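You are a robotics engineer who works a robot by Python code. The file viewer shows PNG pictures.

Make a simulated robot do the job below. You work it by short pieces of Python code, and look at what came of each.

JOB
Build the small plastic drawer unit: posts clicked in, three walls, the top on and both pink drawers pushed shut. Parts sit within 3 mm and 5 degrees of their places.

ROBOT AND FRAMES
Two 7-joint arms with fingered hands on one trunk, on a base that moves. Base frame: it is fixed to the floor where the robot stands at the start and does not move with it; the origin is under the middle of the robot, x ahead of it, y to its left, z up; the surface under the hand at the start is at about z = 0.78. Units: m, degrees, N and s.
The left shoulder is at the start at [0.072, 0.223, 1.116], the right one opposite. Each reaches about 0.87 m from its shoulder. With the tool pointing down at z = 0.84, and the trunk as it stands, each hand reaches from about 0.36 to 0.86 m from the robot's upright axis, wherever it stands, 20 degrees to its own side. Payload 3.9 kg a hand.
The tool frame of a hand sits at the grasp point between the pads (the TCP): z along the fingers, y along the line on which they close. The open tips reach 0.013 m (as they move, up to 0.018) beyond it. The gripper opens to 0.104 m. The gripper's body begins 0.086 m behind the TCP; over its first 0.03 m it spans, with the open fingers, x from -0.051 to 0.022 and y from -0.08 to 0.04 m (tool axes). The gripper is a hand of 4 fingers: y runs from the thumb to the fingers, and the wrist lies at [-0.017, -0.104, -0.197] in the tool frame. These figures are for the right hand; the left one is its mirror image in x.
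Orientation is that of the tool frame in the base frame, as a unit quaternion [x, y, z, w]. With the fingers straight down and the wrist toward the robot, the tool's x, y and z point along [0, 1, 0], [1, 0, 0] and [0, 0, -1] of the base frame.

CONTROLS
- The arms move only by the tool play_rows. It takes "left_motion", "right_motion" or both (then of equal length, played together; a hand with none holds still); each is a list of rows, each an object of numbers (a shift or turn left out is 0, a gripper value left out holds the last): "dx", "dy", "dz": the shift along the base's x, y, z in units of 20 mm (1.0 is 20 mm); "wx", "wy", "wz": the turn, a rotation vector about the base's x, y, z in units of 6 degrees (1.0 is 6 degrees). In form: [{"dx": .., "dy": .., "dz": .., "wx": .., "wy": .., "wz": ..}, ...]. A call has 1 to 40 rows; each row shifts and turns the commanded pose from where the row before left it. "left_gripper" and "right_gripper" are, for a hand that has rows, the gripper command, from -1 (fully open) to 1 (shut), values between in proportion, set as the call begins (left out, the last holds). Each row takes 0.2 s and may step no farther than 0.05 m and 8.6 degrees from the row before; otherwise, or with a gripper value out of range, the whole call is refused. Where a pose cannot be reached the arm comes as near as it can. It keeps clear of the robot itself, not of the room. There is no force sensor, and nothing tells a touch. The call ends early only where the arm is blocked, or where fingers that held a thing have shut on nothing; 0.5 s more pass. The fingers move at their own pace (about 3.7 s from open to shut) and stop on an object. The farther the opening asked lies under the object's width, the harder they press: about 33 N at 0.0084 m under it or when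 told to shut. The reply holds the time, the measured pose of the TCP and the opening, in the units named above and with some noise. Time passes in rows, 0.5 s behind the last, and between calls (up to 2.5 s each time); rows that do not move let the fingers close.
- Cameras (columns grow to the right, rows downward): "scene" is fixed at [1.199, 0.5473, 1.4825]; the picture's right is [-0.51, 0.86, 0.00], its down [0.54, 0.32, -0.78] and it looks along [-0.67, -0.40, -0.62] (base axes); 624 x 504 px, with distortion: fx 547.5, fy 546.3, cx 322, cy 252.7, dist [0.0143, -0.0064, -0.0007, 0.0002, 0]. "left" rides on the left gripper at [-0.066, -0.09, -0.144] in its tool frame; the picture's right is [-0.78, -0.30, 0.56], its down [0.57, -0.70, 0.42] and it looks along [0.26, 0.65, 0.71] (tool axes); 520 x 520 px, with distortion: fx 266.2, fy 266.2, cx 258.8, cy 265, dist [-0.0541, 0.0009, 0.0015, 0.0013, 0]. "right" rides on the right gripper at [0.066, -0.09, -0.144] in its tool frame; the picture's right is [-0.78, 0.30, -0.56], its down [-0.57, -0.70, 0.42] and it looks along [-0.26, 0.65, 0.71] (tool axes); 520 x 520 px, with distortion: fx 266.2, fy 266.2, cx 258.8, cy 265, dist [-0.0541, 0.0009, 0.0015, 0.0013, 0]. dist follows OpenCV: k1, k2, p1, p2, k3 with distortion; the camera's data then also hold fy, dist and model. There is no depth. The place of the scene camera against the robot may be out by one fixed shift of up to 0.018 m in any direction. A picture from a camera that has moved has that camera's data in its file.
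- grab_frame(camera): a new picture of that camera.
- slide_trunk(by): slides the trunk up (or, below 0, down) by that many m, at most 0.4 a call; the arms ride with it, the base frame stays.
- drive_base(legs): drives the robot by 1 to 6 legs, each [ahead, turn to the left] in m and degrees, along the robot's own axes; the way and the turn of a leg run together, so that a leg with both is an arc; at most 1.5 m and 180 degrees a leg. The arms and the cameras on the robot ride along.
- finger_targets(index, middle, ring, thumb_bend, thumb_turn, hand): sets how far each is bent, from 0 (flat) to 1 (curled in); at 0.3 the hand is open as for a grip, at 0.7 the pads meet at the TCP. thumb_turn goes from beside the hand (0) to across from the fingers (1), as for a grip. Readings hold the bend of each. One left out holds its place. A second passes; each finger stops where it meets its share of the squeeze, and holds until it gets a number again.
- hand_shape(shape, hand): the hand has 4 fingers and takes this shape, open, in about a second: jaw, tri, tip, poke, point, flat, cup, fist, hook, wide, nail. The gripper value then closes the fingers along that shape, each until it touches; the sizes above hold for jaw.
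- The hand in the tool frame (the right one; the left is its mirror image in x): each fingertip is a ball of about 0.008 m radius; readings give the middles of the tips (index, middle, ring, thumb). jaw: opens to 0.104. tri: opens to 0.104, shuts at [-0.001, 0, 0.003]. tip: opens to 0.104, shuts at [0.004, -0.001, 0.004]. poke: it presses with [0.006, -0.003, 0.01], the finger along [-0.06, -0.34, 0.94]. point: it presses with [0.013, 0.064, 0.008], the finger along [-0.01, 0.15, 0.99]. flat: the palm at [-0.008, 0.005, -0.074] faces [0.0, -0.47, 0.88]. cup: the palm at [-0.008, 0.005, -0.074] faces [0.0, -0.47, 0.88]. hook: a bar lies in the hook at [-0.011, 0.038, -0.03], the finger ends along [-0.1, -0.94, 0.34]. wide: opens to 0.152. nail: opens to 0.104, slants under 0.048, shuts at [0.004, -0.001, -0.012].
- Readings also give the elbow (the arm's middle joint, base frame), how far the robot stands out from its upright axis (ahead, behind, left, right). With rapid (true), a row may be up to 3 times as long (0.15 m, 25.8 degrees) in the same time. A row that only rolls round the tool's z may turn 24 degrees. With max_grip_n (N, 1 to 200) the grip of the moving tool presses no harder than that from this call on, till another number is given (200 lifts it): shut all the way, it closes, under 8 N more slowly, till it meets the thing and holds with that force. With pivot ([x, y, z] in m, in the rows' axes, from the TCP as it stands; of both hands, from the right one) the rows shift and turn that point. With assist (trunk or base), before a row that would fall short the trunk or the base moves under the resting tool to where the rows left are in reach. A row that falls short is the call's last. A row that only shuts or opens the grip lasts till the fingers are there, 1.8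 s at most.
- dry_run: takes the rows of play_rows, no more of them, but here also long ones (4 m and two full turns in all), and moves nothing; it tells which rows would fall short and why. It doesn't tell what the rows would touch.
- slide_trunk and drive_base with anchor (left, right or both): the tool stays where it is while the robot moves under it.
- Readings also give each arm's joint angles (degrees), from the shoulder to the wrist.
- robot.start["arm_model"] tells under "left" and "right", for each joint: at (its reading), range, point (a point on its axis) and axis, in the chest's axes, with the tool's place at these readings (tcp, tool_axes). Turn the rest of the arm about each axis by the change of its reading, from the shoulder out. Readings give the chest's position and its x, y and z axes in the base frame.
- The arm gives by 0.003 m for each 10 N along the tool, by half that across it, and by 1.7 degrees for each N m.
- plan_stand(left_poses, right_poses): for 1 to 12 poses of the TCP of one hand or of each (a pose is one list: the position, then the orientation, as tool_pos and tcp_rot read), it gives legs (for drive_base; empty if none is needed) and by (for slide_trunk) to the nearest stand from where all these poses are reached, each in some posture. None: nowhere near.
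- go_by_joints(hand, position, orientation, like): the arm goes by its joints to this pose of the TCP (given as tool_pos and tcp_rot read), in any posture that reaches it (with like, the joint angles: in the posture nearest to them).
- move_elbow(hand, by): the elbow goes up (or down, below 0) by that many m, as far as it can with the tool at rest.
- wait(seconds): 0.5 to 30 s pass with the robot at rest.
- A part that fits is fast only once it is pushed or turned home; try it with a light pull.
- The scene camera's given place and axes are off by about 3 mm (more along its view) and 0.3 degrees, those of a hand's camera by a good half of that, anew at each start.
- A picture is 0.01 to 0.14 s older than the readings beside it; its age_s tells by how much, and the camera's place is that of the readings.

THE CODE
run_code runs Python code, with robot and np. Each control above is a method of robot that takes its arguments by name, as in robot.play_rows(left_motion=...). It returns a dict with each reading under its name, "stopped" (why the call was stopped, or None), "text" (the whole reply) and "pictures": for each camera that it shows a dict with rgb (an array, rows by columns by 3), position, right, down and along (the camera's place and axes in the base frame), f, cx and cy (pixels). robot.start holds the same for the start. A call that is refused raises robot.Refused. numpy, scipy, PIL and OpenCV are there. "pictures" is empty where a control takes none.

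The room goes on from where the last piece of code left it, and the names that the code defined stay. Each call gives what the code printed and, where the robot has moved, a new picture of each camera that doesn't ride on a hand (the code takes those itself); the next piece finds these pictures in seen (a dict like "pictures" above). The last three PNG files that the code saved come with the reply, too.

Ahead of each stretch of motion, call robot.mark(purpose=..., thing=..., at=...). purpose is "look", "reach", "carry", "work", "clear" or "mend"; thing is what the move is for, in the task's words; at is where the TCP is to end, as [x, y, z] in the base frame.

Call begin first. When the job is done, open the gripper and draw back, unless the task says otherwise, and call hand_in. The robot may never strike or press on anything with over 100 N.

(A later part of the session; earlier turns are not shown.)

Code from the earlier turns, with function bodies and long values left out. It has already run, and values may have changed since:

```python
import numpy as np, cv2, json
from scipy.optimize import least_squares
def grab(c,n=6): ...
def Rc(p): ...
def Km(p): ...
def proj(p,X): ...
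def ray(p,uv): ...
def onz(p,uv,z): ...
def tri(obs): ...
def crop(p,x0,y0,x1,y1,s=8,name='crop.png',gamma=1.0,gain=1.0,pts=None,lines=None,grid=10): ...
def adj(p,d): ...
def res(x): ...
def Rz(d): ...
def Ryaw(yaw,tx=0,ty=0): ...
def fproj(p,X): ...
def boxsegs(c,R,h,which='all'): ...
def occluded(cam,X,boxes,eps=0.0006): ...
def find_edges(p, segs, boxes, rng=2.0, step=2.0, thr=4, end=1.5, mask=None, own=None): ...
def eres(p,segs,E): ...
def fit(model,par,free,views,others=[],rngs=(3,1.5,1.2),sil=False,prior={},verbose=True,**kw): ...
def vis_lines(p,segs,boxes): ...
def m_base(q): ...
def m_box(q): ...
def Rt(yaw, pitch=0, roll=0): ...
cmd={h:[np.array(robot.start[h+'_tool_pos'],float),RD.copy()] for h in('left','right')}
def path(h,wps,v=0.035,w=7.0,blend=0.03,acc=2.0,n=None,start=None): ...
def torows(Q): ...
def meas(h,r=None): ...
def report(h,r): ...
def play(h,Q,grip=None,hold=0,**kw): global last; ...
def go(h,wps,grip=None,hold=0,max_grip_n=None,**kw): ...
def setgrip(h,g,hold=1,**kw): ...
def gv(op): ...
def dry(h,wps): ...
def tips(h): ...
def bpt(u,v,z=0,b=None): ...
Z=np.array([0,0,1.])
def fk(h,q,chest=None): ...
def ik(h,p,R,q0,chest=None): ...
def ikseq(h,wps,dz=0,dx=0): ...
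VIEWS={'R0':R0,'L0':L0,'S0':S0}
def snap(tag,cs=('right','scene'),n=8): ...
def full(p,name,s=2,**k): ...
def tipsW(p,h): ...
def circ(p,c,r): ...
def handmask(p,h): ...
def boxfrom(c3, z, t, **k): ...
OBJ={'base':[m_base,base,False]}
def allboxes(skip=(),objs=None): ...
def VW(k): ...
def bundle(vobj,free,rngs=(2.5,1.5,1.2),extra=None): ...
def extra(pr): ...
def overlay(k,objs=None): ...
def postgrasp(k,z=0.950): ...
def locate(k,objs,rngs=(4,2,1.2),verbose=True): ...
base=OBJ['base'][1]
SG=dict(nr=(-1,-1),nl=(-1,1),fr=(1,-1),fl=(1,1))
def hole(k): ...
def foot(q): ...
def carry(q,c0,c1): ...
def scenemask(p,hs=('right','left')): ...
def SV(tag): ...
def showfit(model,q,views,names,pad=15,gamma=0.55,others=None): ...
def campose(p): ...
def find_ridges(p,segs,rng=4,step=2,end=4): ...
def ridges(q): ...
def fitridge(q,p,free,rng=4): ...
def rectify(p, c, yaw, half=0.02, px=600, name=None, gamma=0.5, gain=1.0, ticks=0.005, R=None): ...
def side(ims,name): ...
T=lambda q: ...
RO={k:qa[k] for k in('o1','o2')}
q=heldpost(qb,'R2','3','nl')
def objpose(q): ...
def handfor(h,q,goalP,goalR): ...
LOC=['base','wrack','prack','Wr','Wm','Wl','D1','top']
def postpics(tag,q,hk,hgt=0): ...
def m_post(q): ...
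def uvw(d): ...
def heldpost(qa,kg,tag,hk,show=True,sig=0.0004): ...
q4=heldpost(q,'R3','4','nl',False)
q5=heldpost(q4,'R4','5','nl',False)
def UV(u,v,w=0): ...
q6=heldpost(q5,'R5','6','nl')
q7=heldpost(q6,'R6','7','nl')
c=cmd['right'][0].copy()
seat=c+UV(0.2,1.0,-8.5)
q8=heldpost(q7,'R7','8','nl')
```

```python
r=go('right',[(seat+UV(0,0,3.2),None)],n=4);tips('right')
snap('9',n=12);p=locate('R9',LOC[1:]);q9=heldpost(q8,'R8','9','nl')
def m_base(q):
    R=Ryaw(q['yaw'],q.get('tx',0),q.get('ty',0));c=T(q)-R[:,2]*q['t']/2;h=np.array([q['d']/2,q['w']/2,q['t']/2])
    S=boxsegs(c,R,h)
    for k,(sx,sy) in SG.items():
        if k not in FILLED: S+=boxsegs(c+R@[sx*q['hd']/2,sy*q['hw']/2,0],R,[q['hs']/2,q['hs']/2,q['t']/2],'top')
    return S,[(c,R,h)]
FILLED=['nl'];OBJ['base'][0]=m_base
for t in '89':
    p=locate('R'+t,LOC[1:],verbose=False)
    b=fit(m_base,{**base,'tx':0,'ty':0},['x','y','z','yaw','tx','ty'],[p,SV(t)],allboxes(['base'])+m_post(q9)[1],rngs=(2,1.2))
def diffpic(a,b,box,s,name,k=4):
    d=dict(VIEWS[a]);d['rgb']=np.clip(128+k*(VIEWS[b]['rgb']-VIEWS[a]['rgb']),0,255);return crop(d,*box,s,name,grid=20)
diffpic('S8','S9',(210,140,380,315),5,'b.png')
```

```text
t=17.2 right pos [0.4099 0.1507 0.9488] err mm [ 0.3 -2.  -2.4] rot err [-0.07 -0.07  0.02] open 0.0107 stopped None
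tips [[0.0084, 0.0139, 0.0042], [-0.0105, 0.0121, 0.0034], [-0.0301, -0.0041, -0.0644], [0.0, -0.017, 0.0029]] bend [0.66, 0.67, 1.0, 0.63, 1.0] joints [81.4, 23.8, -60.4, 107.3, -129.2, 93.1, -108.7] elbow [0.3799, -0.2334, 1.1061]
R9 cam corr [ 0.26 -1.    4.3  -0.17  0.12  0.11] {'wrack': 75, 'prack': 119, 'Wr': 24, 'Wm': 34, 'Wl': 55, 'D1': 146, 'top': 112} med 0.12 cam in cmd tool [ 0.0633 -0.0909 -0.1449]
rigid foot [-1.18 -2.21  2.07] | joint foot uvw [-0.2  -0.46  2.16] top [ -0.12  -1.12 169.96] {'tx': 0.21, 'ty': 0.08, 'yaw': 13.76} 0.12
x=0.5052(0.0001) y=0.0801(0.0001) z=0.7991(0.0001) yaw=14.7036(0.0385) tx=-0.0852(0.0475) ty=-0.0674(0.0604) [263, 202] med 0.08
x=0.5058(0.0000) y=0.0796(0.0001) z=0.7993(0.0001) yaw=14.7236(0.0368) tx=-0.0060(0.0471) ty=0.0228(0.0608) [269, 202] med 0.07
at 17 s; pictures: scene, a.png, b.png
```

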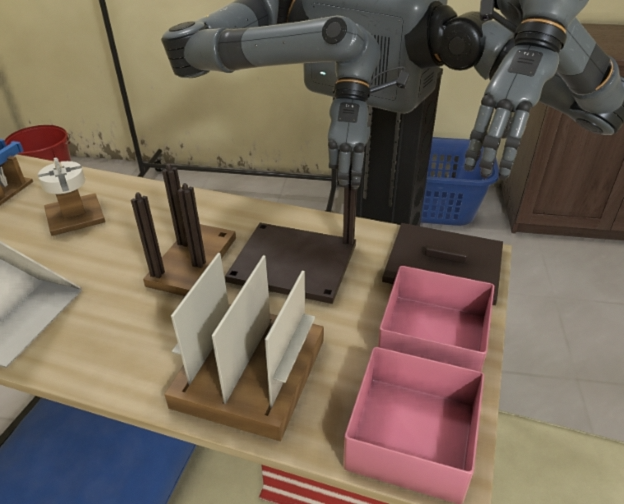

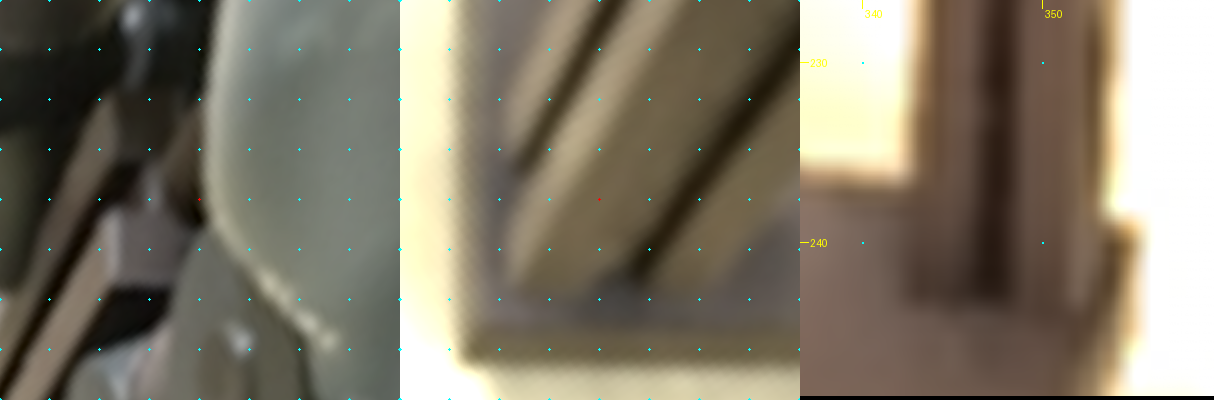

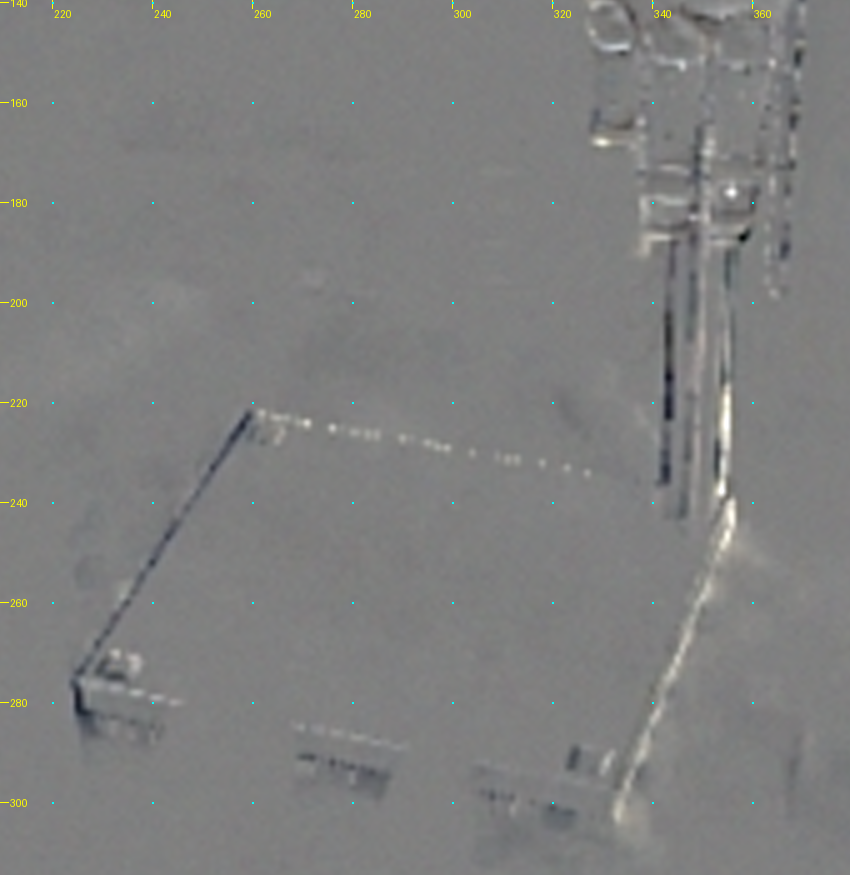

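```python
r=go('right',[(seat+UV(0,0,6.2),None)],n=2)
snap('10',n=12);p=locate('R10',LOC[1:]);q10=heldpost(q9,'R9','10','nl')
def basefit(t,extra=[],h='R',free=['x','y','z','yaw','tx','ty']):
    b=fit(m_base,{**base,'tx':0,'ty':0},free,[VW(h+t),SV(t)],allboxes(['base'])+extra,rngs=(3,2,1.2))
    R=Ryaw(b['yaw'],b['tx'],b['ty']);print('corner rise mm',{k:round(float(((T(b)+R@[sx*.0767,sy*.0916,0])[2]-base['z'])*1e3),1) for k,(sx,sy) in SG.items()});return b
b=basefit('10',m_post(q10)[1])
diffpic('S8','S10',(210,140,380,315),4,'b.png')
```

```text
t=17.7 right pos [0.4109 0.1512 0.9502] err mm [ 1.3 -1.5 -4. ] rot err [-0.07 -0.07  0.02] open 0.0106 stopped None
R10 cam corr [-0.11 -1.2   5.13 -0.13  0.14  0.12] {'wrack': 68, 'prack': 119, 'Wr': 24, 'Wm': 36, 'Wl': 52, 'D1': 147, 'top': 108} med 0.12 cam in cmd tool [ 0.0628 -0.0902 -0.1439]
rigid foot [ 0.43 -0.82  4.15] | joint foot uvw [ 0.2  -0.2   4.18] top [  0.35  -1.51 171.98] {'tx': 0.42, 'ty': 0.16, 'yaw': 13.53} 0.14
x=0.5058(0.0001) y=0.0798(0.0001) z=0.8003(0.0001) yaw=14.5860(0.0372) tx=0.2874(0.0477) ty=0.3332(0.0612) [264, 206] med 0.08
corner rise mm {'nr': 1.1, 'nl': 2.2, 'fr': 0.4, 'fl': 1.6}
at 18 s; pictures: scene, a.png, b.png
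```

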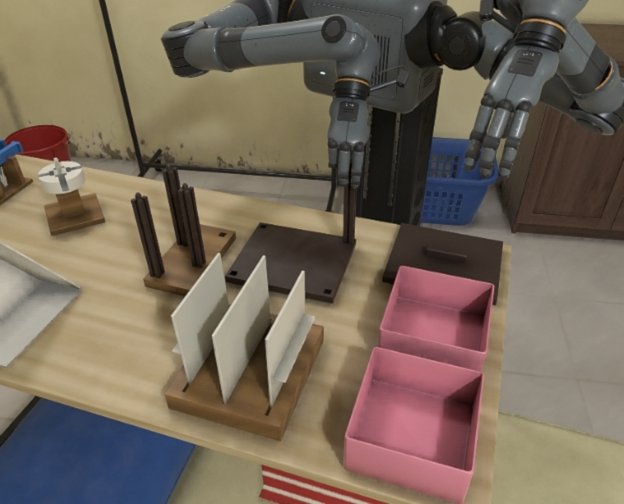

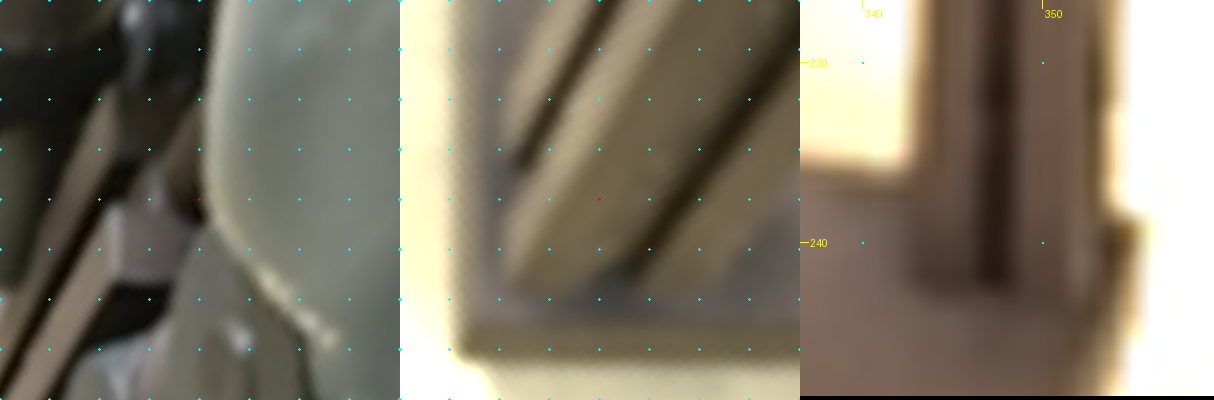

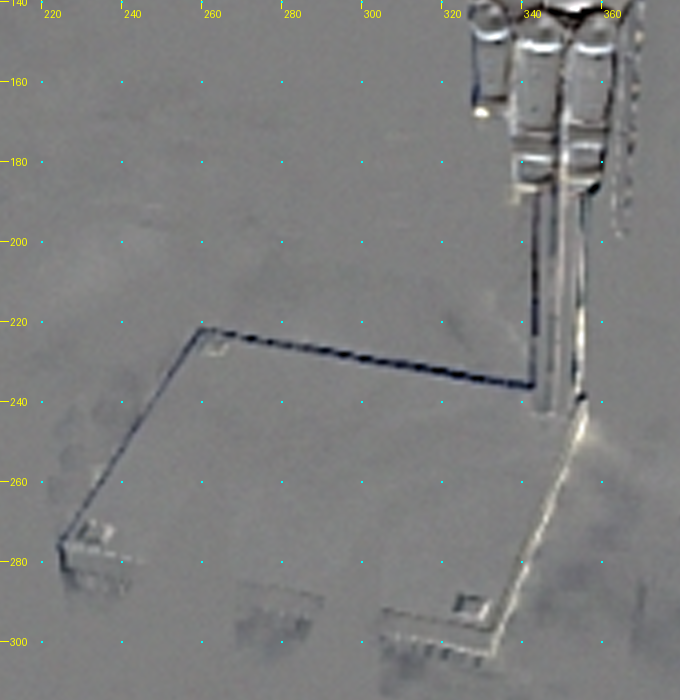

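```python
def postgrasp(k,z=0.950):
    q=OBJ['P'+k][1]; return np.array([q['x'],q['y'],z])+Rz(13.1)@[0.0002,0.0016,0]
def release_to_next(seat,nxt,name,prev):
    robot.mark(purpose='clear',thing=prev,at=(seat+0.06*Z).tolist())
    go('right',[(seat+UV(0,0,0.8),None)],n=2)
    setgrip('right',gv(0.05),hold=1)
    g=postgrasp(nxt); robot.mark(purpose='reach',thing=name,at=g.tolist())
    go('right',[(seat+0.07*Z,None),(g+0.07*Z,Rt(18.6)),(g,None)],v=0.035,blend=0.02,acc=2.5)
def addpost(hk):
    h_=hole(hk);OBJ['Q'+hk]=[m_box,dict(x=h_[0],y=h_[1],z=h_[2]+0.168,yaw=base['yaw'],d=0.0189,w=0.0189,t=0.168,tx=0,ty=0),True]
    if hk not in FILLED: FILLED.append(hk)
def updbase(t,h='R'):
    b=fit(m_base,base,['x','y','yaw'],[VW(h+t),SV(t)],allboxes(['base']),rngs=(3,2,1.2));base.update({k:b[k] for k in('x','y','yaw')})
    for hk in FILLED:
        if 'Q'+hk in OBJ: addpost(hk)
addpost('nl')
release_to_next(seat,'c','second post','first post')
snap('11');p=locate('R11',['wrack','prack','Wr','Wm','Wl','D1','D2']);updbase('11')
qc=fit(m_box,OBJ['Pc'][1],['x','y','tx','ty'],[p,SV('11')],allboxes(['Pc']),sil=True,rngs=(1.5,1.2))
print('post top in cam',Rc(p)@(T(qc)-p['position']),'first',Rc(VW('R4'))@(T(q4)-VW('R4')['position']))
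side([rectify(p,T(qc),13.1,px=450,gamma=.8,gain=2.5),rectify(p,foot(qc),13.1,px=450,gamma=1,gain=2.5)],'a.png')
```

```text
t=18.4 right pos [0.4097 0.1524 0.9479] err mm [ 0.1 -0.3 -0.9] rot err [ 0.03 -0.14  0.18] open 0.0107 stopped None
t=20.0 right pos [0.4097 0.1525 0.9468] err mm [ 0.1 -0.2 -2. ] rot err [-0.16 -0.01  0.02] open 0.0493 stopped None
t=23.4 right pos [ 0.6208 -0.0599  0.947 ] err mm [ 3.1 -0.9 -3. ] rot err [ 0.09 -0.07  0.2 ] open 0.0495 stopped None
R11 cam corr [ 0.91  1.17  4.26 -0.1   0.15 -0.  ] {'wrack': 197, 'prack': 183, 'Wr': 75, 'Wm': 105, 'Wl': 102, 'D1': 0, 'D2': 33} med 0.11 cam in cmd tool [ 0.0653 -0.0892 -0.1446]
x=0.5053(0.0000) y=0.0797(0.0000) yaw=14.4960(0.0314) [310, 210] med 0.08
x=0.6181(0.0003) y=-0.0601(0.0001) tx=-0.1676(0.0647) ty=0.1645(0.1606) [53, 59] med 0.14
post top in cam [0.0082 0.029  0.1655] first [0.0077 0.0306 0.1659]
at 23 s; pictures: scene, a.png
```

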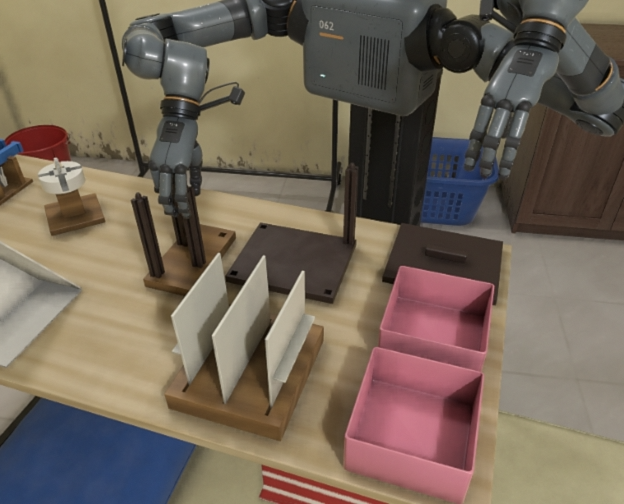

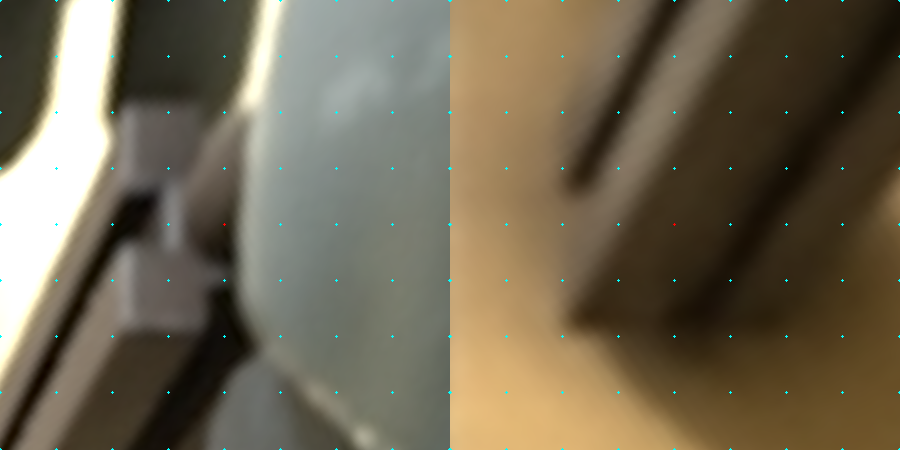

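```python
def pick_and_hover(k,hk,name,tag,off,via=[],hov=16):
    global qh
    setgrip('right',1,hold=1);tips('right')
    c=cmd['right'][0].copy(); qq=OBJ.pop('P'+k)[1]
    tg=c+(hole(hk)-foot(qq))+off
    robot.mark(purpose='carry',thing=name,at=tg.tolist())
    go('right',[(c+0.042*Z,None)]+via+[(tg+0.044*Z,Rt(base['yaw']+5.5)),(tg+hov*1e-3*Z,None)],v=0.028,blend=0.02,acc=3)
    return qq,tg
qq,tg=pick_and_hover('c','fl','second post','12',np.array([0.002,0.002,0.0]))
qq={**qq,**RO,'t':0.1695,'z':0.9701}
def hovercheck(qprev,kprev,tag,hk,n=14,**kw):
    snap(tag,n=n)
    keep=list(FILLED); 
    if hk not in FILLED: FILLED.append(hk)
    locate('R'+tag,['base']+[o for o in LOC[1:]]+['D2'])
    q=heldpost(qprev,kprev,tag,hk,**kw); FILLED[:]=keep; return q
q12=hovercheck(qq,'R11','12','fl',sig=0.001)
showfit(m_post,q12,[VW('R12'),VW('S12')],['b.png','c.png'],others=['base'])
```

```text
t=25.5 right pos [ 0.6209 -0.0596  0.9471] err mm [ 3.2 -0.6 -2.9] rot err [ 0.09 -0.07  0.04] open 0.008 stopped None
tips [[0.0083, 0.0131, 0.0045], [-0.011, 0.012, 0.0041], [-0.0298, -0.0075, -0.0587], [-0.0005, -0.0172, 0.0031]] bend [0.66, 0.67, 0.98, 0.63, 1.0] joints [67.1, 52.1, -49.5, 91.3, -116.6, 71.0, -148.5] elbow [0.3264, -0.3846, 1.0881]
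t=28.9 right pos [0.5606 0.1891 0.9632] err mm [ 2.1 -2.1 -1.1] rot err [-0.07 -0.09  0.21] open 0.008 stopped None
R12 cam corr [-1.62 -1.48  3.66 -0.08 -0.29  0.09] {'base': 214, 'wrack': 82, 'prack': 131, 'Wr': 0, 'Wm': 0, 'Wl': 48, 'D1': 152, 'top': 32, 'D2': 123} med 0.15 cam in cmd tool [ 0.0634 -0.0926 -0.1452]
rigid foot [ 1.89 -1.24 17.49] | joint foot uvw [ 0.13 -4.03 17.73] top [ -1.36  -0.3  187.19] {'tx': -1.1, 'ty': -0.8, 'yaw': 14.95} 0.13
at 29 s; pictures: scene, a.png, b.png, c.png
```

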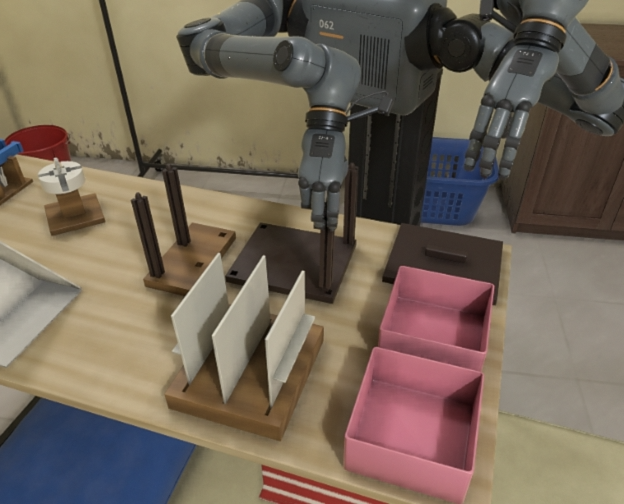

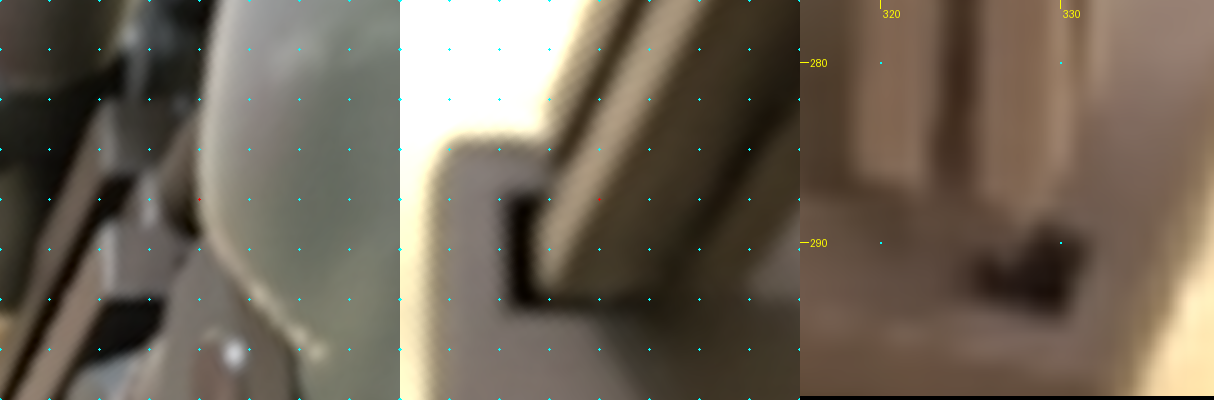

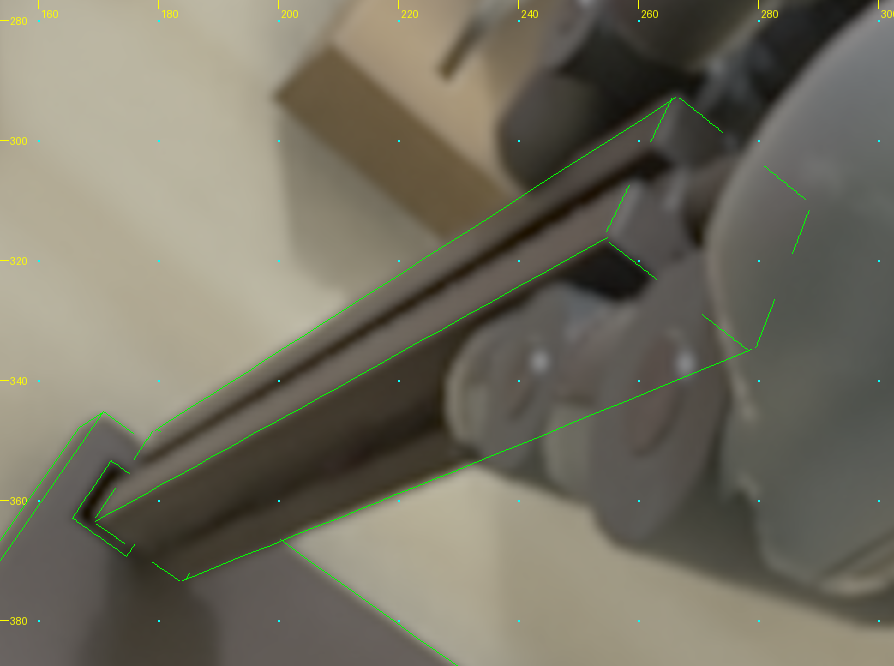

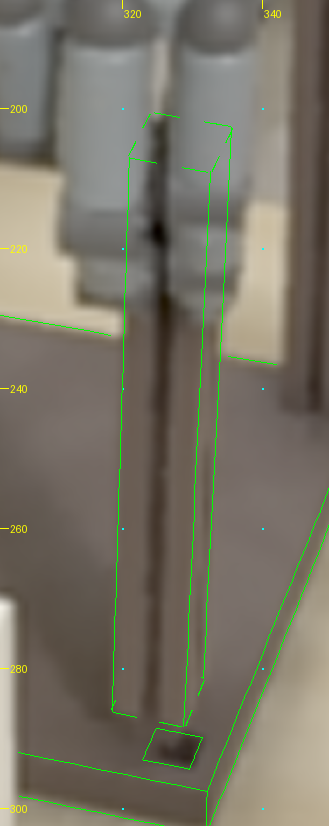

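```python
def align(q,hk,hgt):
    s,R=handfor('right',q,hole(hk)+(q['t']+hgt*1e-3)*Z,Rz(base['yaw'])); go('right',[(s,R)],n=3)
align(q12,'fl',12.7)
q13=hovercheck(q12,'R12','13','fl')
```

```text
t=29.7 right pos [0.5611 0.1921 0.9593] err mm [ 1.7 -0.1 -0. ] rot err [ 0.   -0.03  0.09] open 0.008 stopped None
R13 cam corr [-3.24 -2.03  3.35  0.   -0.15  0.12] {'base': 206, 'wrack': 86, 'prack': 136, 'Wr': 0, 'Wm': 4, 'Wl': 39, 'D1': 161, 'top': 32, 'D2': 118} med 0.17 cam in cmd tool [ 0.0645 -0.0934 -0.1448]
rigid foot [-0.76  0.95 12.38] | joint foot uvw [-1.    0.92 12.36] top [ -0.31   0.65 181.85] {'tx': 0.03, 'ty': 0.25, 'yaw': 14.47} 0.12
at 30 s; pictures: scene, a.png
```

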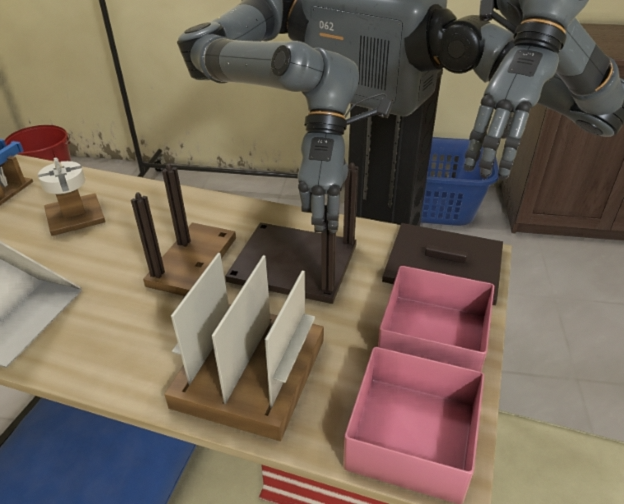

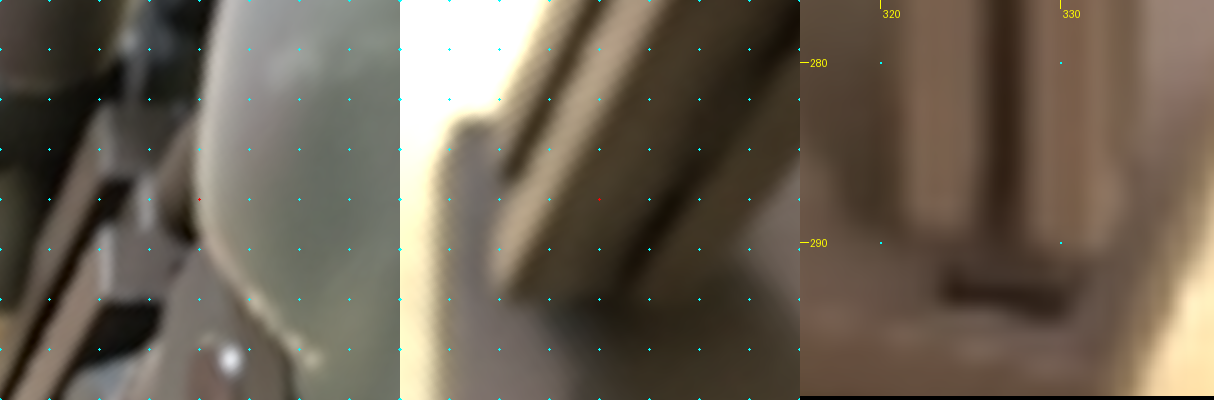

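```python
def enter(du,dv,dz=5.5):
    c=cmd['right'][0].copy(); go('right',[(c+UV(du,dv,-0.2),None),(c+UV(du,dv,-dz),None)],n=5,blend=0.0005)
enter(0.7,-0.9,5)
q14=hovercheck(q13,'R13','14','fl')
```

```text
t=31.1 right pos [0.5622 0.1899 0.9529] err mm [ 1.9 -1.6 -1.4] rot err [ 0.12 -0.26  0.25] open 0.008 stopped None
R14 cam corr [-3.89 -1.8   3.14  0.1  -0.24  0.21] {'base': 206, 'wrack': 83, 'prack': 135, 'Wr': 0, 'Wm': 7, 'Wl': 40, 'D1': 158, 'top': 28, 'D2': 122} med 0.15 cam in cmd tool [ 0.063  -0.0928 -0.1452]
rigid foot [ 0.54 -1.17  7.73] | joint foot uvw [ 0.25 -0.02  7.72] top [  1.26  -1.75 177.21] {'tx': 0.48, 'ty': 0.48, 'yaw': 14.63} 0.12
at 31 s; pictures: scene, a.png
```

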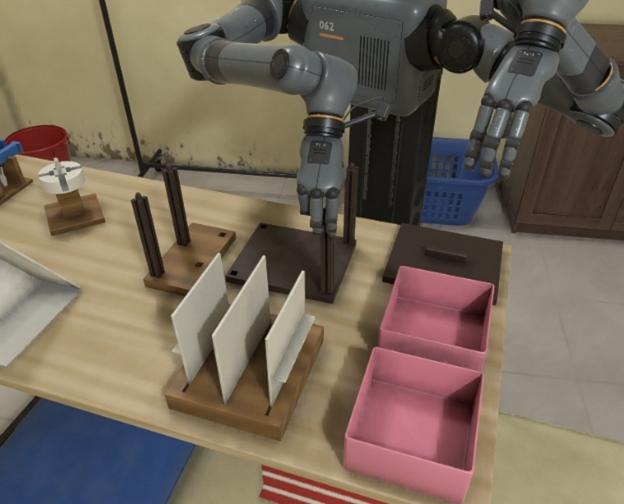

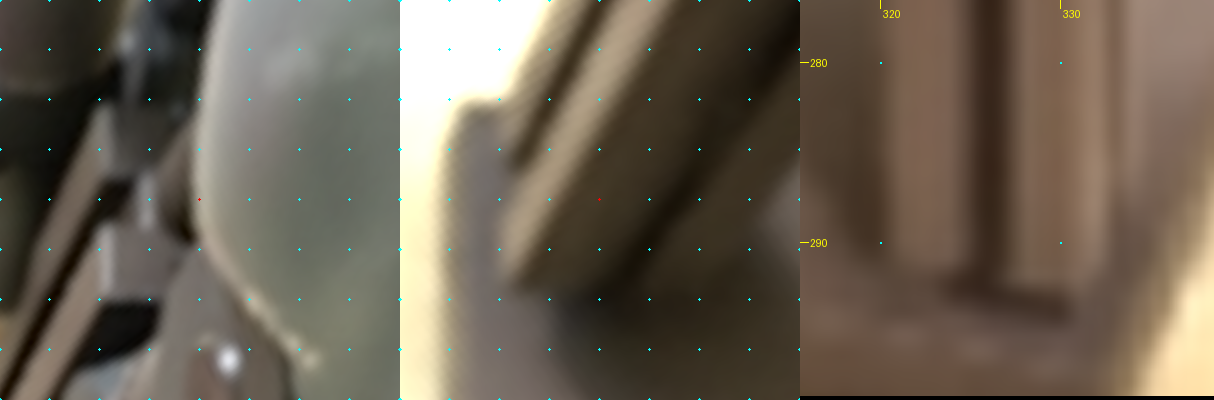

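```python
def press_pull(q,kprev,tag,hk,name):
    d=uvw(T(q)-hole(hk));hg=uvw(foot(q)-hole(hk))[2]
    seat=cmd['right'][0]+UV(-0.7*d[0],-0.7*d[1],-hg+0.5)
    robot.mark(purpose='work',thing=name,at=seat.tolist())
    go('right',[(seat,None),(seat+UV(1.4,-1.4,-8),None)],n=6,blend=0.002)
    qa_=hovercheck(q,kprev,tag+'a',hk,show=False)
    if uvw(foot(qa_)-hole(hk))[2]>1.5: print('NOT SEATED');return seat,qa_
    go('right',[(seat+UV(0,0.4,6),None)],n=4)
    snap(tag+'b',n=12);locate('R'+tag+'b',LOC[1:]+['D2']);qb_=heldpost(qa_,'R'+tag+'a',tag+'b',hk)
    FILLED.append(hk);basefit(tag+'b',m_post(qb_)[1]);diffpic('S'+tag+'a','S'+tag+'b',(210,140,380,315),4,'b.png')
    return seat,qa_
seat,q15=press_pull(q14,'R14','15','fl','second post')
```

```text
t=32.5 right pos [0.5597 0.1924 0.9454] err mm [-1.2  0.9  6.3] rot err [ 0.15 -0.42  0.25] open 0.0082 stopped None
R15a cam corr [-1.99 -0.99  3.1  -0.01 -0.24  0.09] {'base': 205, 'wrack': 84, 'prack': 132, 'Wr': 0, 'Wm': 11, 'Wl': 40, 'D1': 166, 'top': 27, 'D2': 122} med 0.14 cam in cmd tool [ 0.0651 -0.0958 -0.1524]
rigid foot [-0.68  2.2   0.15] | joint foot uvw [-0.17  0.38  0.16] top [ -0.71   0.23 169.66] {'tx': 0.09, 'ty': -0.16, 'yaw': 14.61} 0.14
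t=33.6 right pos [0.5584 0.1906 0.95  ] err mm [-0.7 -2.3 -3.1] rot err [-0.1  -0.38  0.15] open 0.0078 stopped None
R15b cam corr [-2.65 -0.66  2.97 -0.13 -0.3   0.06] {'wrack': 83, 'prack': 136, 'Wr': 0, 'Wm': 7, 'Wl': 40, 'D1': 162, 'top': 34, 'D2': 122} med 0.17 cam in cmd tool [ 0.0645 -0.095  -0.1437]
rigid foot [-2.    0.55  5.34] | joint foot uvw [1.99 1.75 5.41] top [ -2.61   0.82 174.84] {'tx': 0.7, 'ty': -1.43, 'yaw': 14.48} 0.14
x=0.5060(0.0001) y=0.0820(0.0000) z=0.8012(0.0001) yaw=14.2777(0.0314) tx=0.6968(0.0553) ty=-1.1469(0.0659) [248, 167] med 0.07
corner rise mm {'nr': -0.1, 'nl': 1.2, 'fr': 3.4, 'fl': 4.6}
at 34 s; pictures: scene, a.png, b.png
```

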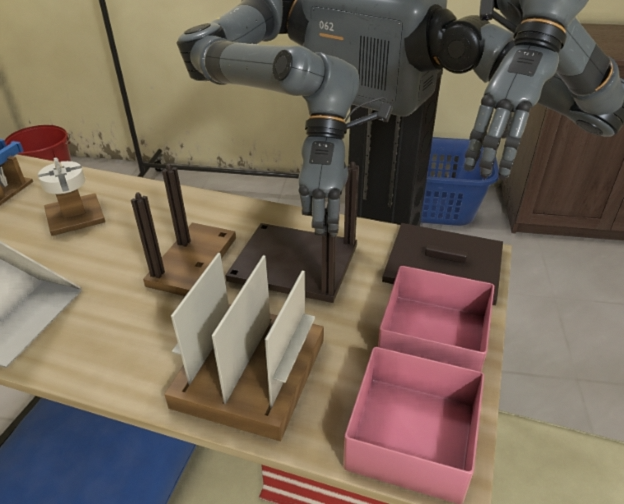

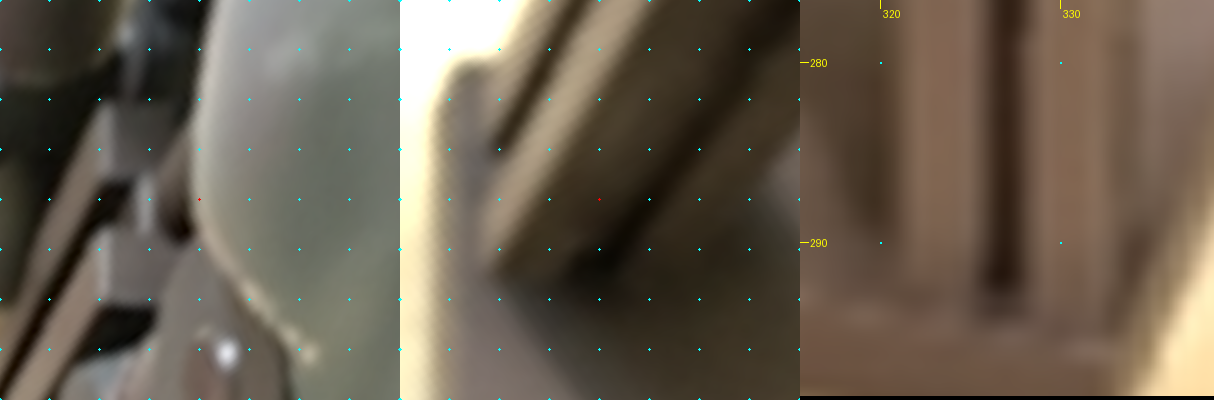

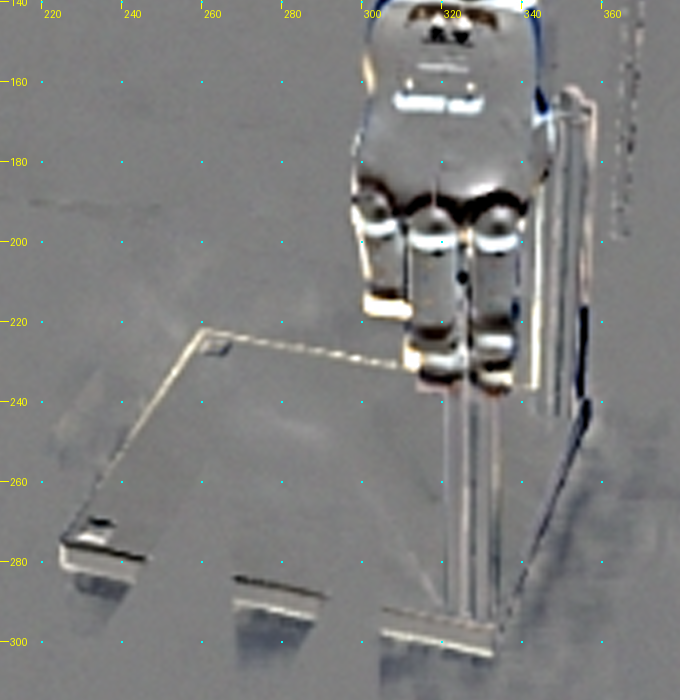

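```python
def addpost(hk):
    h_=hole(hk);OBJ['Q'+hk]=[m_box,dict(x=h_[0],y=h_[1],z=h_[2]+0.1695,yaw=base['yaw'],d=0.0189,w=0.0189,t=0.1695,tx=0,ty=0),True]
    if hk not in FILLED: FILLED.append(hk)
addpost('fl');g=postgrasp('d')
r=dry('right',[(seat+0.07*Z,None),(g+0.07*Z,Rt(18.6)),(g,None)])
if r['text'].startswith('every'):
    release_to_next(seat,'d','third post','second post');tips('right')
    snap('16');p=locate('R16',['wrack','prack','Wr','Wm','Wl']);updbase('16')
    qd={**OBJ['Pd'][1],'t':0.1695,'z':0.9701}
    print('post top in cam',Rc(p)@(T(qd)-p['position']),'second',Rc(VW('R13'))@(T(q13)-VW('R13')['position']))
    print('world diff',(T(qd)-T(carry(q13,campose(VW('R13')),campose(p))))*1e3)
    side([rectify(p,T(qd),13.1,px=450,gamma=.8,gain=2.5),rectify(p,foot(qd),13.1,px=450,gamma=1,gain=2.5)],'a.png')
```

```text
every row is in reach
right fingertips at the last pose, as now bent (base frame): [[0.689, -0.096, 0.945], [0.694, -0.114, 0.946], [0.686, -0.137, 1.013], [0.663, -0.113, 0.946]]
t=34.4 right pos [0.5602 0.1923 0.9478] err mm [ 1.  -0.2 -0.1] rot err [-0.04 -0.28  0.09] open 0.0078 stopped None
t=35.9 right pos [0.5587 0.1916 0.9471] err mm [-0.5 -0.9 -0.8] rot err [-0.07 -0.12  0.09] open 0.049 stopped None
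t=39.6 right pos [ 0.6825 -0.1062  0.9489] err mm [ 2.6 -0.5 -1.1] rot err [-0.16 -0.03  0.2 ] open 0.049 stopped None
tips [[0.01, 0.0328, 0.0038], [-0.0114, 0.0326, 0.0044], [-0.0295, -0.0069, -0.0545], [0.0006, -0.0341, 0.0025]] bend [0.51, 0.51, 0.95, 0.52, 1.0] joints [68.7, 50.8, -49.8, 75.9, -111.5, 66.3, -162.4] elbow [0.3323, -0.377, 1.0946]
R16 cam corr [-0.47  2.07  3.59 -0.07  0.25 -0.09] {'wrack': 152, 'prack': 121, 'Wr': 93, 'Wm': 120, 'Wl': 8} med 0.11 cam in cmd tool [ 0.0656 -0.0883 -0.1453]
x=0.5051(0.0001) y=0.0815(0.0001) yaw=14.6857(0.0483) [131, 194] med 0.14
post top in cam [0.0086 0.0295 0.1642] second [0.0087 0.0294 0.1631]
world diff [ 0.657  -0.0828 -0.888 ]
at 40 s; pictures: scene, a.png
```

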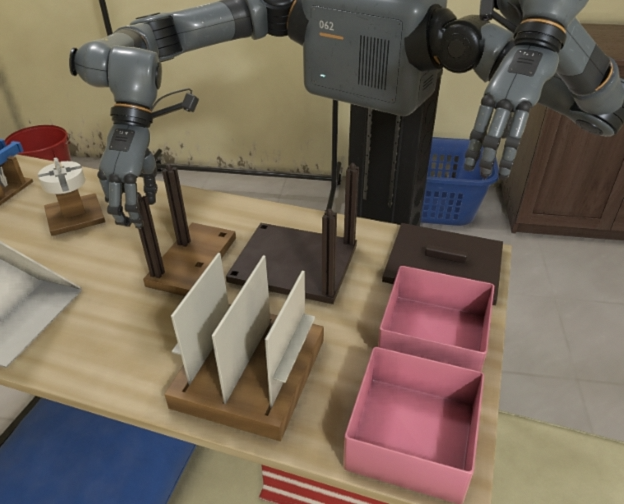

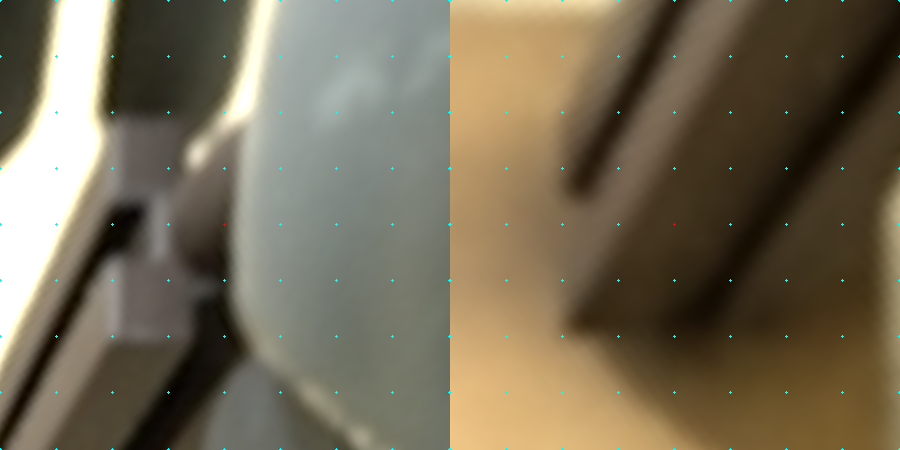

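```python
qq,tg=pick_and_hover('d','fr','third post','17',np.array([0.0015,0.001,-0.001]),hov=15.5)
qq={**qq,**RO,'t':0.1695,'z':0.9701}
def hovercheck(qprev,kprev,tag,hk,n=14,upd=False,**kw):
    snap(tag,n=n)
    keep=list(FILLED); 
    if hk not in FILLED: FILLED.append(hk)
    if upd:
        locate('R'+tag,LOC[1:]+['D2'],verbose=False);updbase(tag)
    locate('R'+tag,['base']+[o for o in LOC[1:]]+['D2'])
    q=heldpost(qprev,kprev,tag,hk,**kw); FILLED[:]=keep; return q
q17=hovercheck(qq,'R16','17','fr',sig=0.001,upd=True)
showfit(m_post,q17,[VW('R17'),VW('S17')],['b.png','c.png'],others=['base'])
```

```text
t=41.9 right pos [ 0.6829 -0.1062  0.9486] err mm [ 3.  -0.5 -1.4] rot err [-0.16 -0.03  0.2 ] open 0.0102 stopped None
tips [[0.0079, 0.0127, 0.0039], [-0.0111, 0.0123, 0.0038], [-0.0306, -0.0067, -0.0587], [0.0002, -0.0164, 0.002]] bend [0.66, 0.67, 0.99, 0.63, 1.0] joints [68.6, 50.8, -49.7, 75.9, -111.5, 66.2, -162.4] elbow [0.3323, -0.377, 1.0946]
t=44.5 right pos [0.6051 0.0126 0.9617] err mm [ 1.2 -2.3 -1. ] rot err [-0.09  0.07  0.02] open 0.0098 stopped None
x=0.5051(0.0001) y=0.0811(0.0001) yaw=14.5171(0.0431) [150, 178] med 0.12
R17 cam corr [-2.48 -0.49  3.58  0.   -0.2  -0.06] {'base': 124, 'wrack': 142, 'prack': 165, 'Wr': 85, 'Wm': 90, 'Wl': 85, 'D1': 23, 'top': 0, 'D2': 109} med 0.12 cam in cmd tool [ 0.0646 -0.0922 -0.1449]
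rigid foot [-0.16  0.03 14.52] | joint foot uvw [-3.6  -1.87 14.62] top [ -1.04   0.22 184.09] {'tx': -0.9, 'ty': 0.66, 'yaw': 15.66} 0.18
at 45 s; pictures: scene, a.png, b.png, c.png
```

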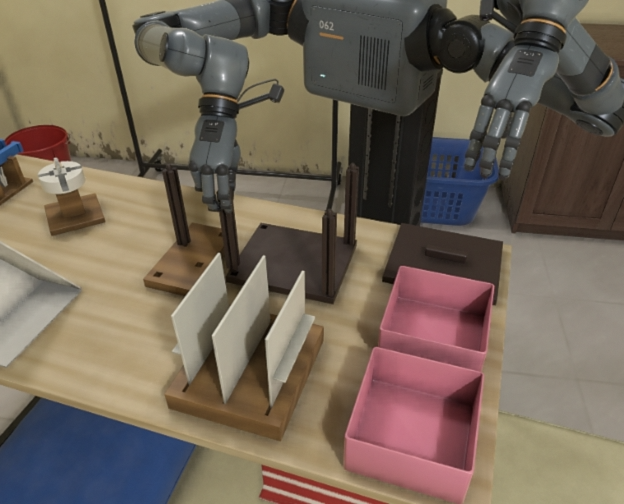

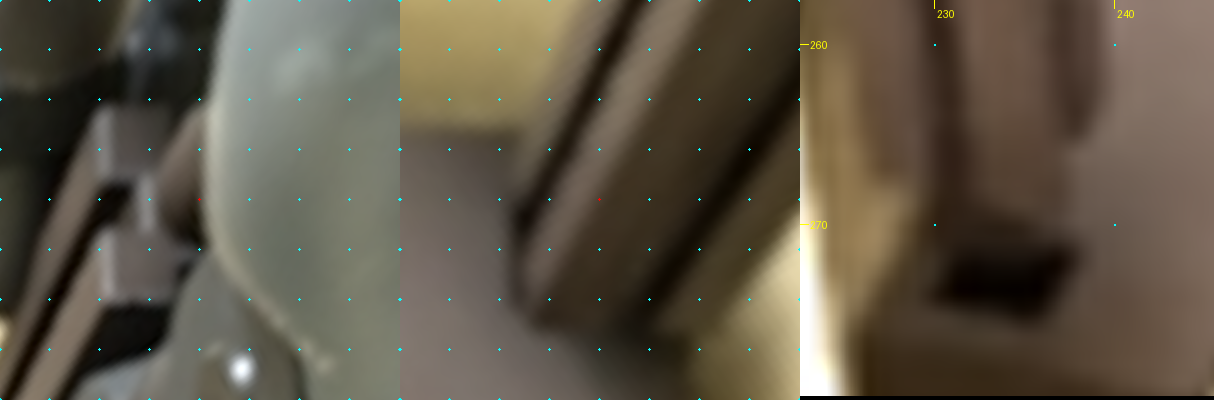

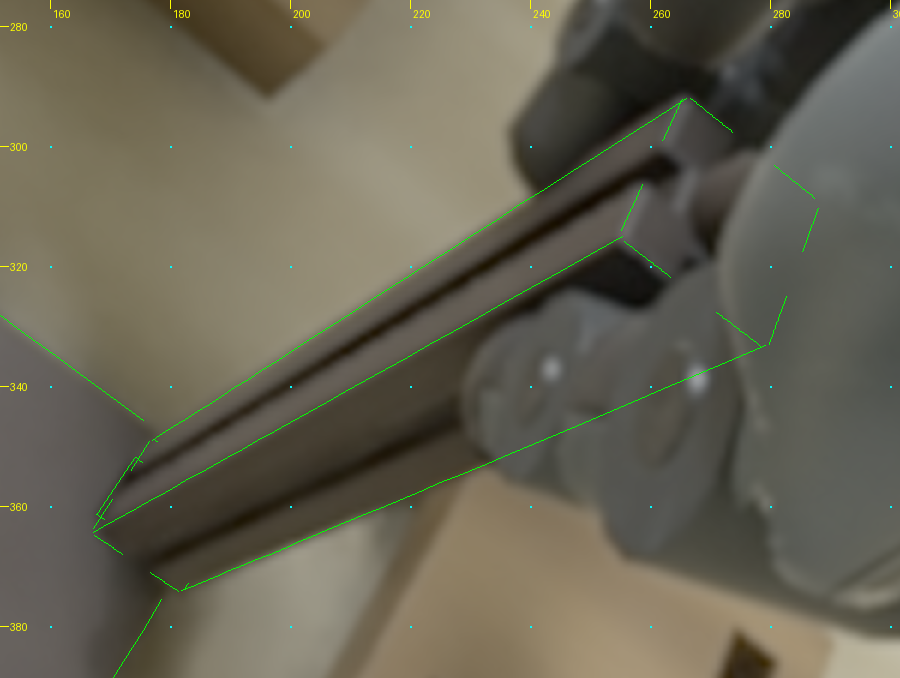

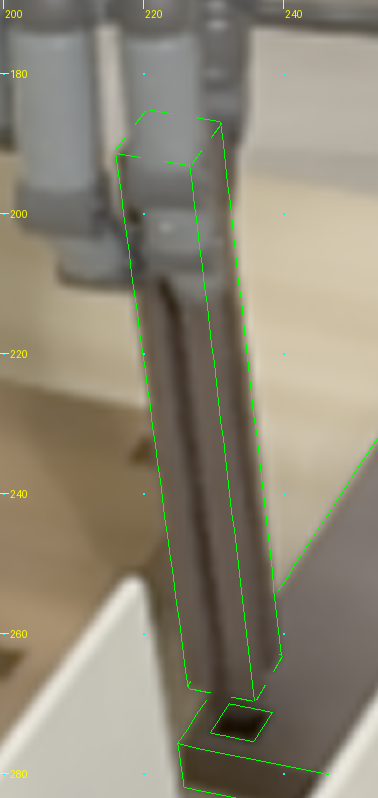

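```python
def align(q,hk,hgt,gain=0.87):
    s,R=handfor('right',q,hole(hk)+(q['t']+hgt*1e-3)*Z,Rz(base['yaw'])); d=foot(q)-hole(hk);d[2]=0; go('right',[(s+(1-gain)*d,R)],n=3)
q17['yaw']=14.9
align(q17,'fr',12.8)
q18=hovercheck(q17,'R17','18','fr')
```

```text
t=45.5 right pos [0.6046 0.0135 0.9593] err mm [-0.2 -1.4 -1.7] rot err [-0.15  0.14 -0.11] open 0.0098 stopped None
R18 cam corr [-1.94 -0.58  2.04  0.06 -0.21  0.  ] {'base': 114, 'wrack': 144, 'prack': 163, 'Wr': 92, 'Wm': 91, 'Wl': 85, 'D1': 20, 'top': 0, 'D2': 102} med 0.11 cam in cmd tool [ 0.0654 -0.0921 -0.1447]
rigid foot [-1.1   0.27 12.44] | joint foot uvw [-1.15  0.26 12.48] top [ -0.77   0.32 181.98] {'tx': -0.05, 'ty': 0.12, 'yaw': 15.12} 0.17
at 46 s; pictures: scene, a.png
```

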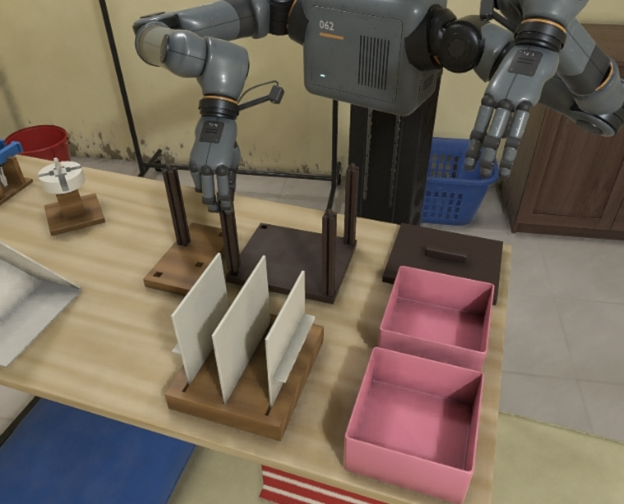

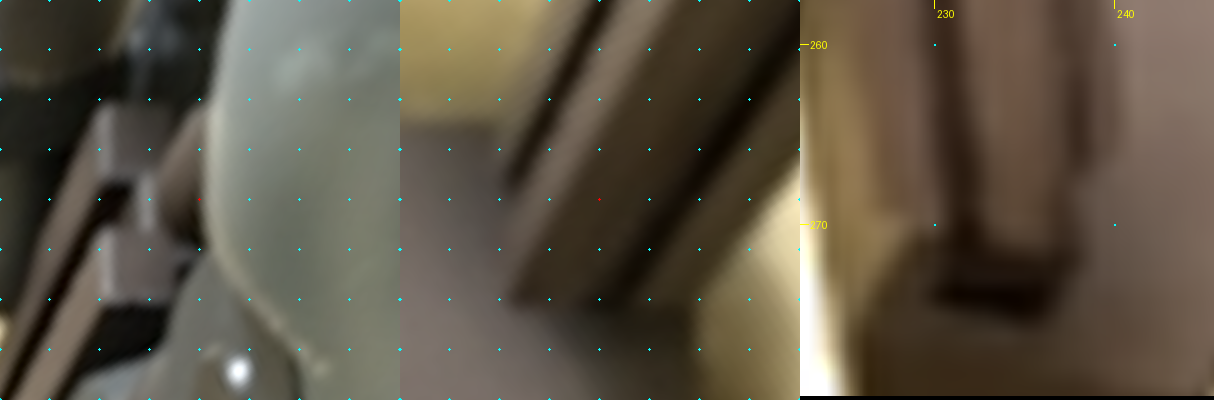

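```python
def press_pull(q,kprev,tag,hk,name):
    d=uvw(T(q)-hole(hk));hg=uvw(foot(q)-hole(hk))[2]
    seat=cmd['right'][0]+UV(-0.7*d[0],-0.7*d[1],-hg+0.5)
    robot.mark(purpose='work',thing=name,at=seat.tolist())
    go('right',[(seat,None),(seat+UV(1.4,-1.2,-8),None)],n=6,blend=0.002)
    qa_=hovercheck(q,kprev,tag+'a',hk,show=False)
    if uvw(foot(qa_)-hole(hk))[2]>1.5: print('NOT SEATED');return seat,qa_
    go('right',[(seat+UV(0,0.2,4.5),None)],n=4)
    snap(tag+'b',n=12);locate('R'+tag+'b',LOC[1:]+['D2']);qb_=heldpost(qa_,'R'+tag+'a',tag+'b',hk,show=False)
    FILLED.append(hk);basefit(tag+'b',m_post(qb_)[1]);diffpic('S'+tag+'a','S'+tag+'b',(200,140,380,315),3,'b.png')
    return seat,qa_
enter(0.85,-0.15,5)
q19=hovercheck(q18,'R18','19','fr')
if uvw(foot(q19)-hole('fr'))[2]<9.2: seat,q20=press_pull(q19,'R19','20','fr','third post')
```

```text
t=46.7 right pos [0.6052 0.0136 0.956 ] err mm [-0.5 -1.4 -0. ] rot err [-0.21  0.05 -0.11] open 0.0098 stopped None
R19 cam corr [-1.1  -0.58  2.92  0.08 -0.11 -0.04] {'base': 111, 'wrack': 140, 'prack': 164, 'Wr': 106, 'Wm': 90, 'Wl': 93, 'D1': 23, 'top': 0, 'D2': 109} med 0.11 cam in cmd tool [ 0.0643 -0.0927 -0.1449]
rigid foot [-0.77 -0.54  7.54] | joint foot uvw [-0.41 -0.4   7.63] top [ -0.45  -0.74 177.13] {'tx': 0.11, 'ty': 0.02, 'yaw': 15.14} 0.17
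t=48.0 right pos [0.608  0.0146 0.9478] err mm [ 0.5 -0.2  6.9] rot err [-0.09 -0.18 -0.01] open 0.0099 stopped None
R20a cam corr [-2.03 -1.62  2.16  0.15 -0.05  0.05] {'base': 116, 'wrack': 145, 'prack': 154, 'Wr': 102, 'Wm': 97, 'Wl': 102, 'D1': 20, 'top': 0, 'D2': 66} med 0.11 cam in cmd tool [ 0.0651 -0.0927 -0.1517]
rigid foot [ 2.8   0.44 -0.32] | joint foot uvw [ 0.35 -0.17 -0.24] top [  1.82  -0.19 169.25] {'tx': -0.12, 'ty': 0.48, 'yaw': 15.33} 0.19
t=49.4 right pos [0.6077 0.0157 0.9523] err mm [ 1.9 -0.1 -1.1] rot err [-0.31  0.11 -0.01] open 0.0096 stopped None
R20b cam corr [-2.55 -1.74  2.99  0.06 -0.14  0.09] {'wrack': 138, 'prack': 160, 'Wr': 88, 'Wm': 92, 'Wl': 91, 'D1': 30, 'top': 0, 'D2': 80} med 0.12 cam in cmd tool [ 0.0648 -0.091  -0.1443]
rigid foot [-0.63  0.35  4.58] | joint foot uvw [ 2.2  -1.78  4.63] top [  1.32   1.23 174.1 ] {'tx': -0.91, 'ty': -0.54, 'yaw': 15.6} 0.17
x=0.5073(0.0001) y=0.0794(0.0001) z=0.8011(0.0001) yaw=14.8988(0.0530) tx=-1.0635(0.0847) ty=-0.3782(0.0874) [129, 157] med 0.07
corner rise mm {'nr': 3.8, 'nl': 0.2, 'fr': 4.0, 'fl': 0.4}
at 49 s; pictures: scene, a.png, b.png
```

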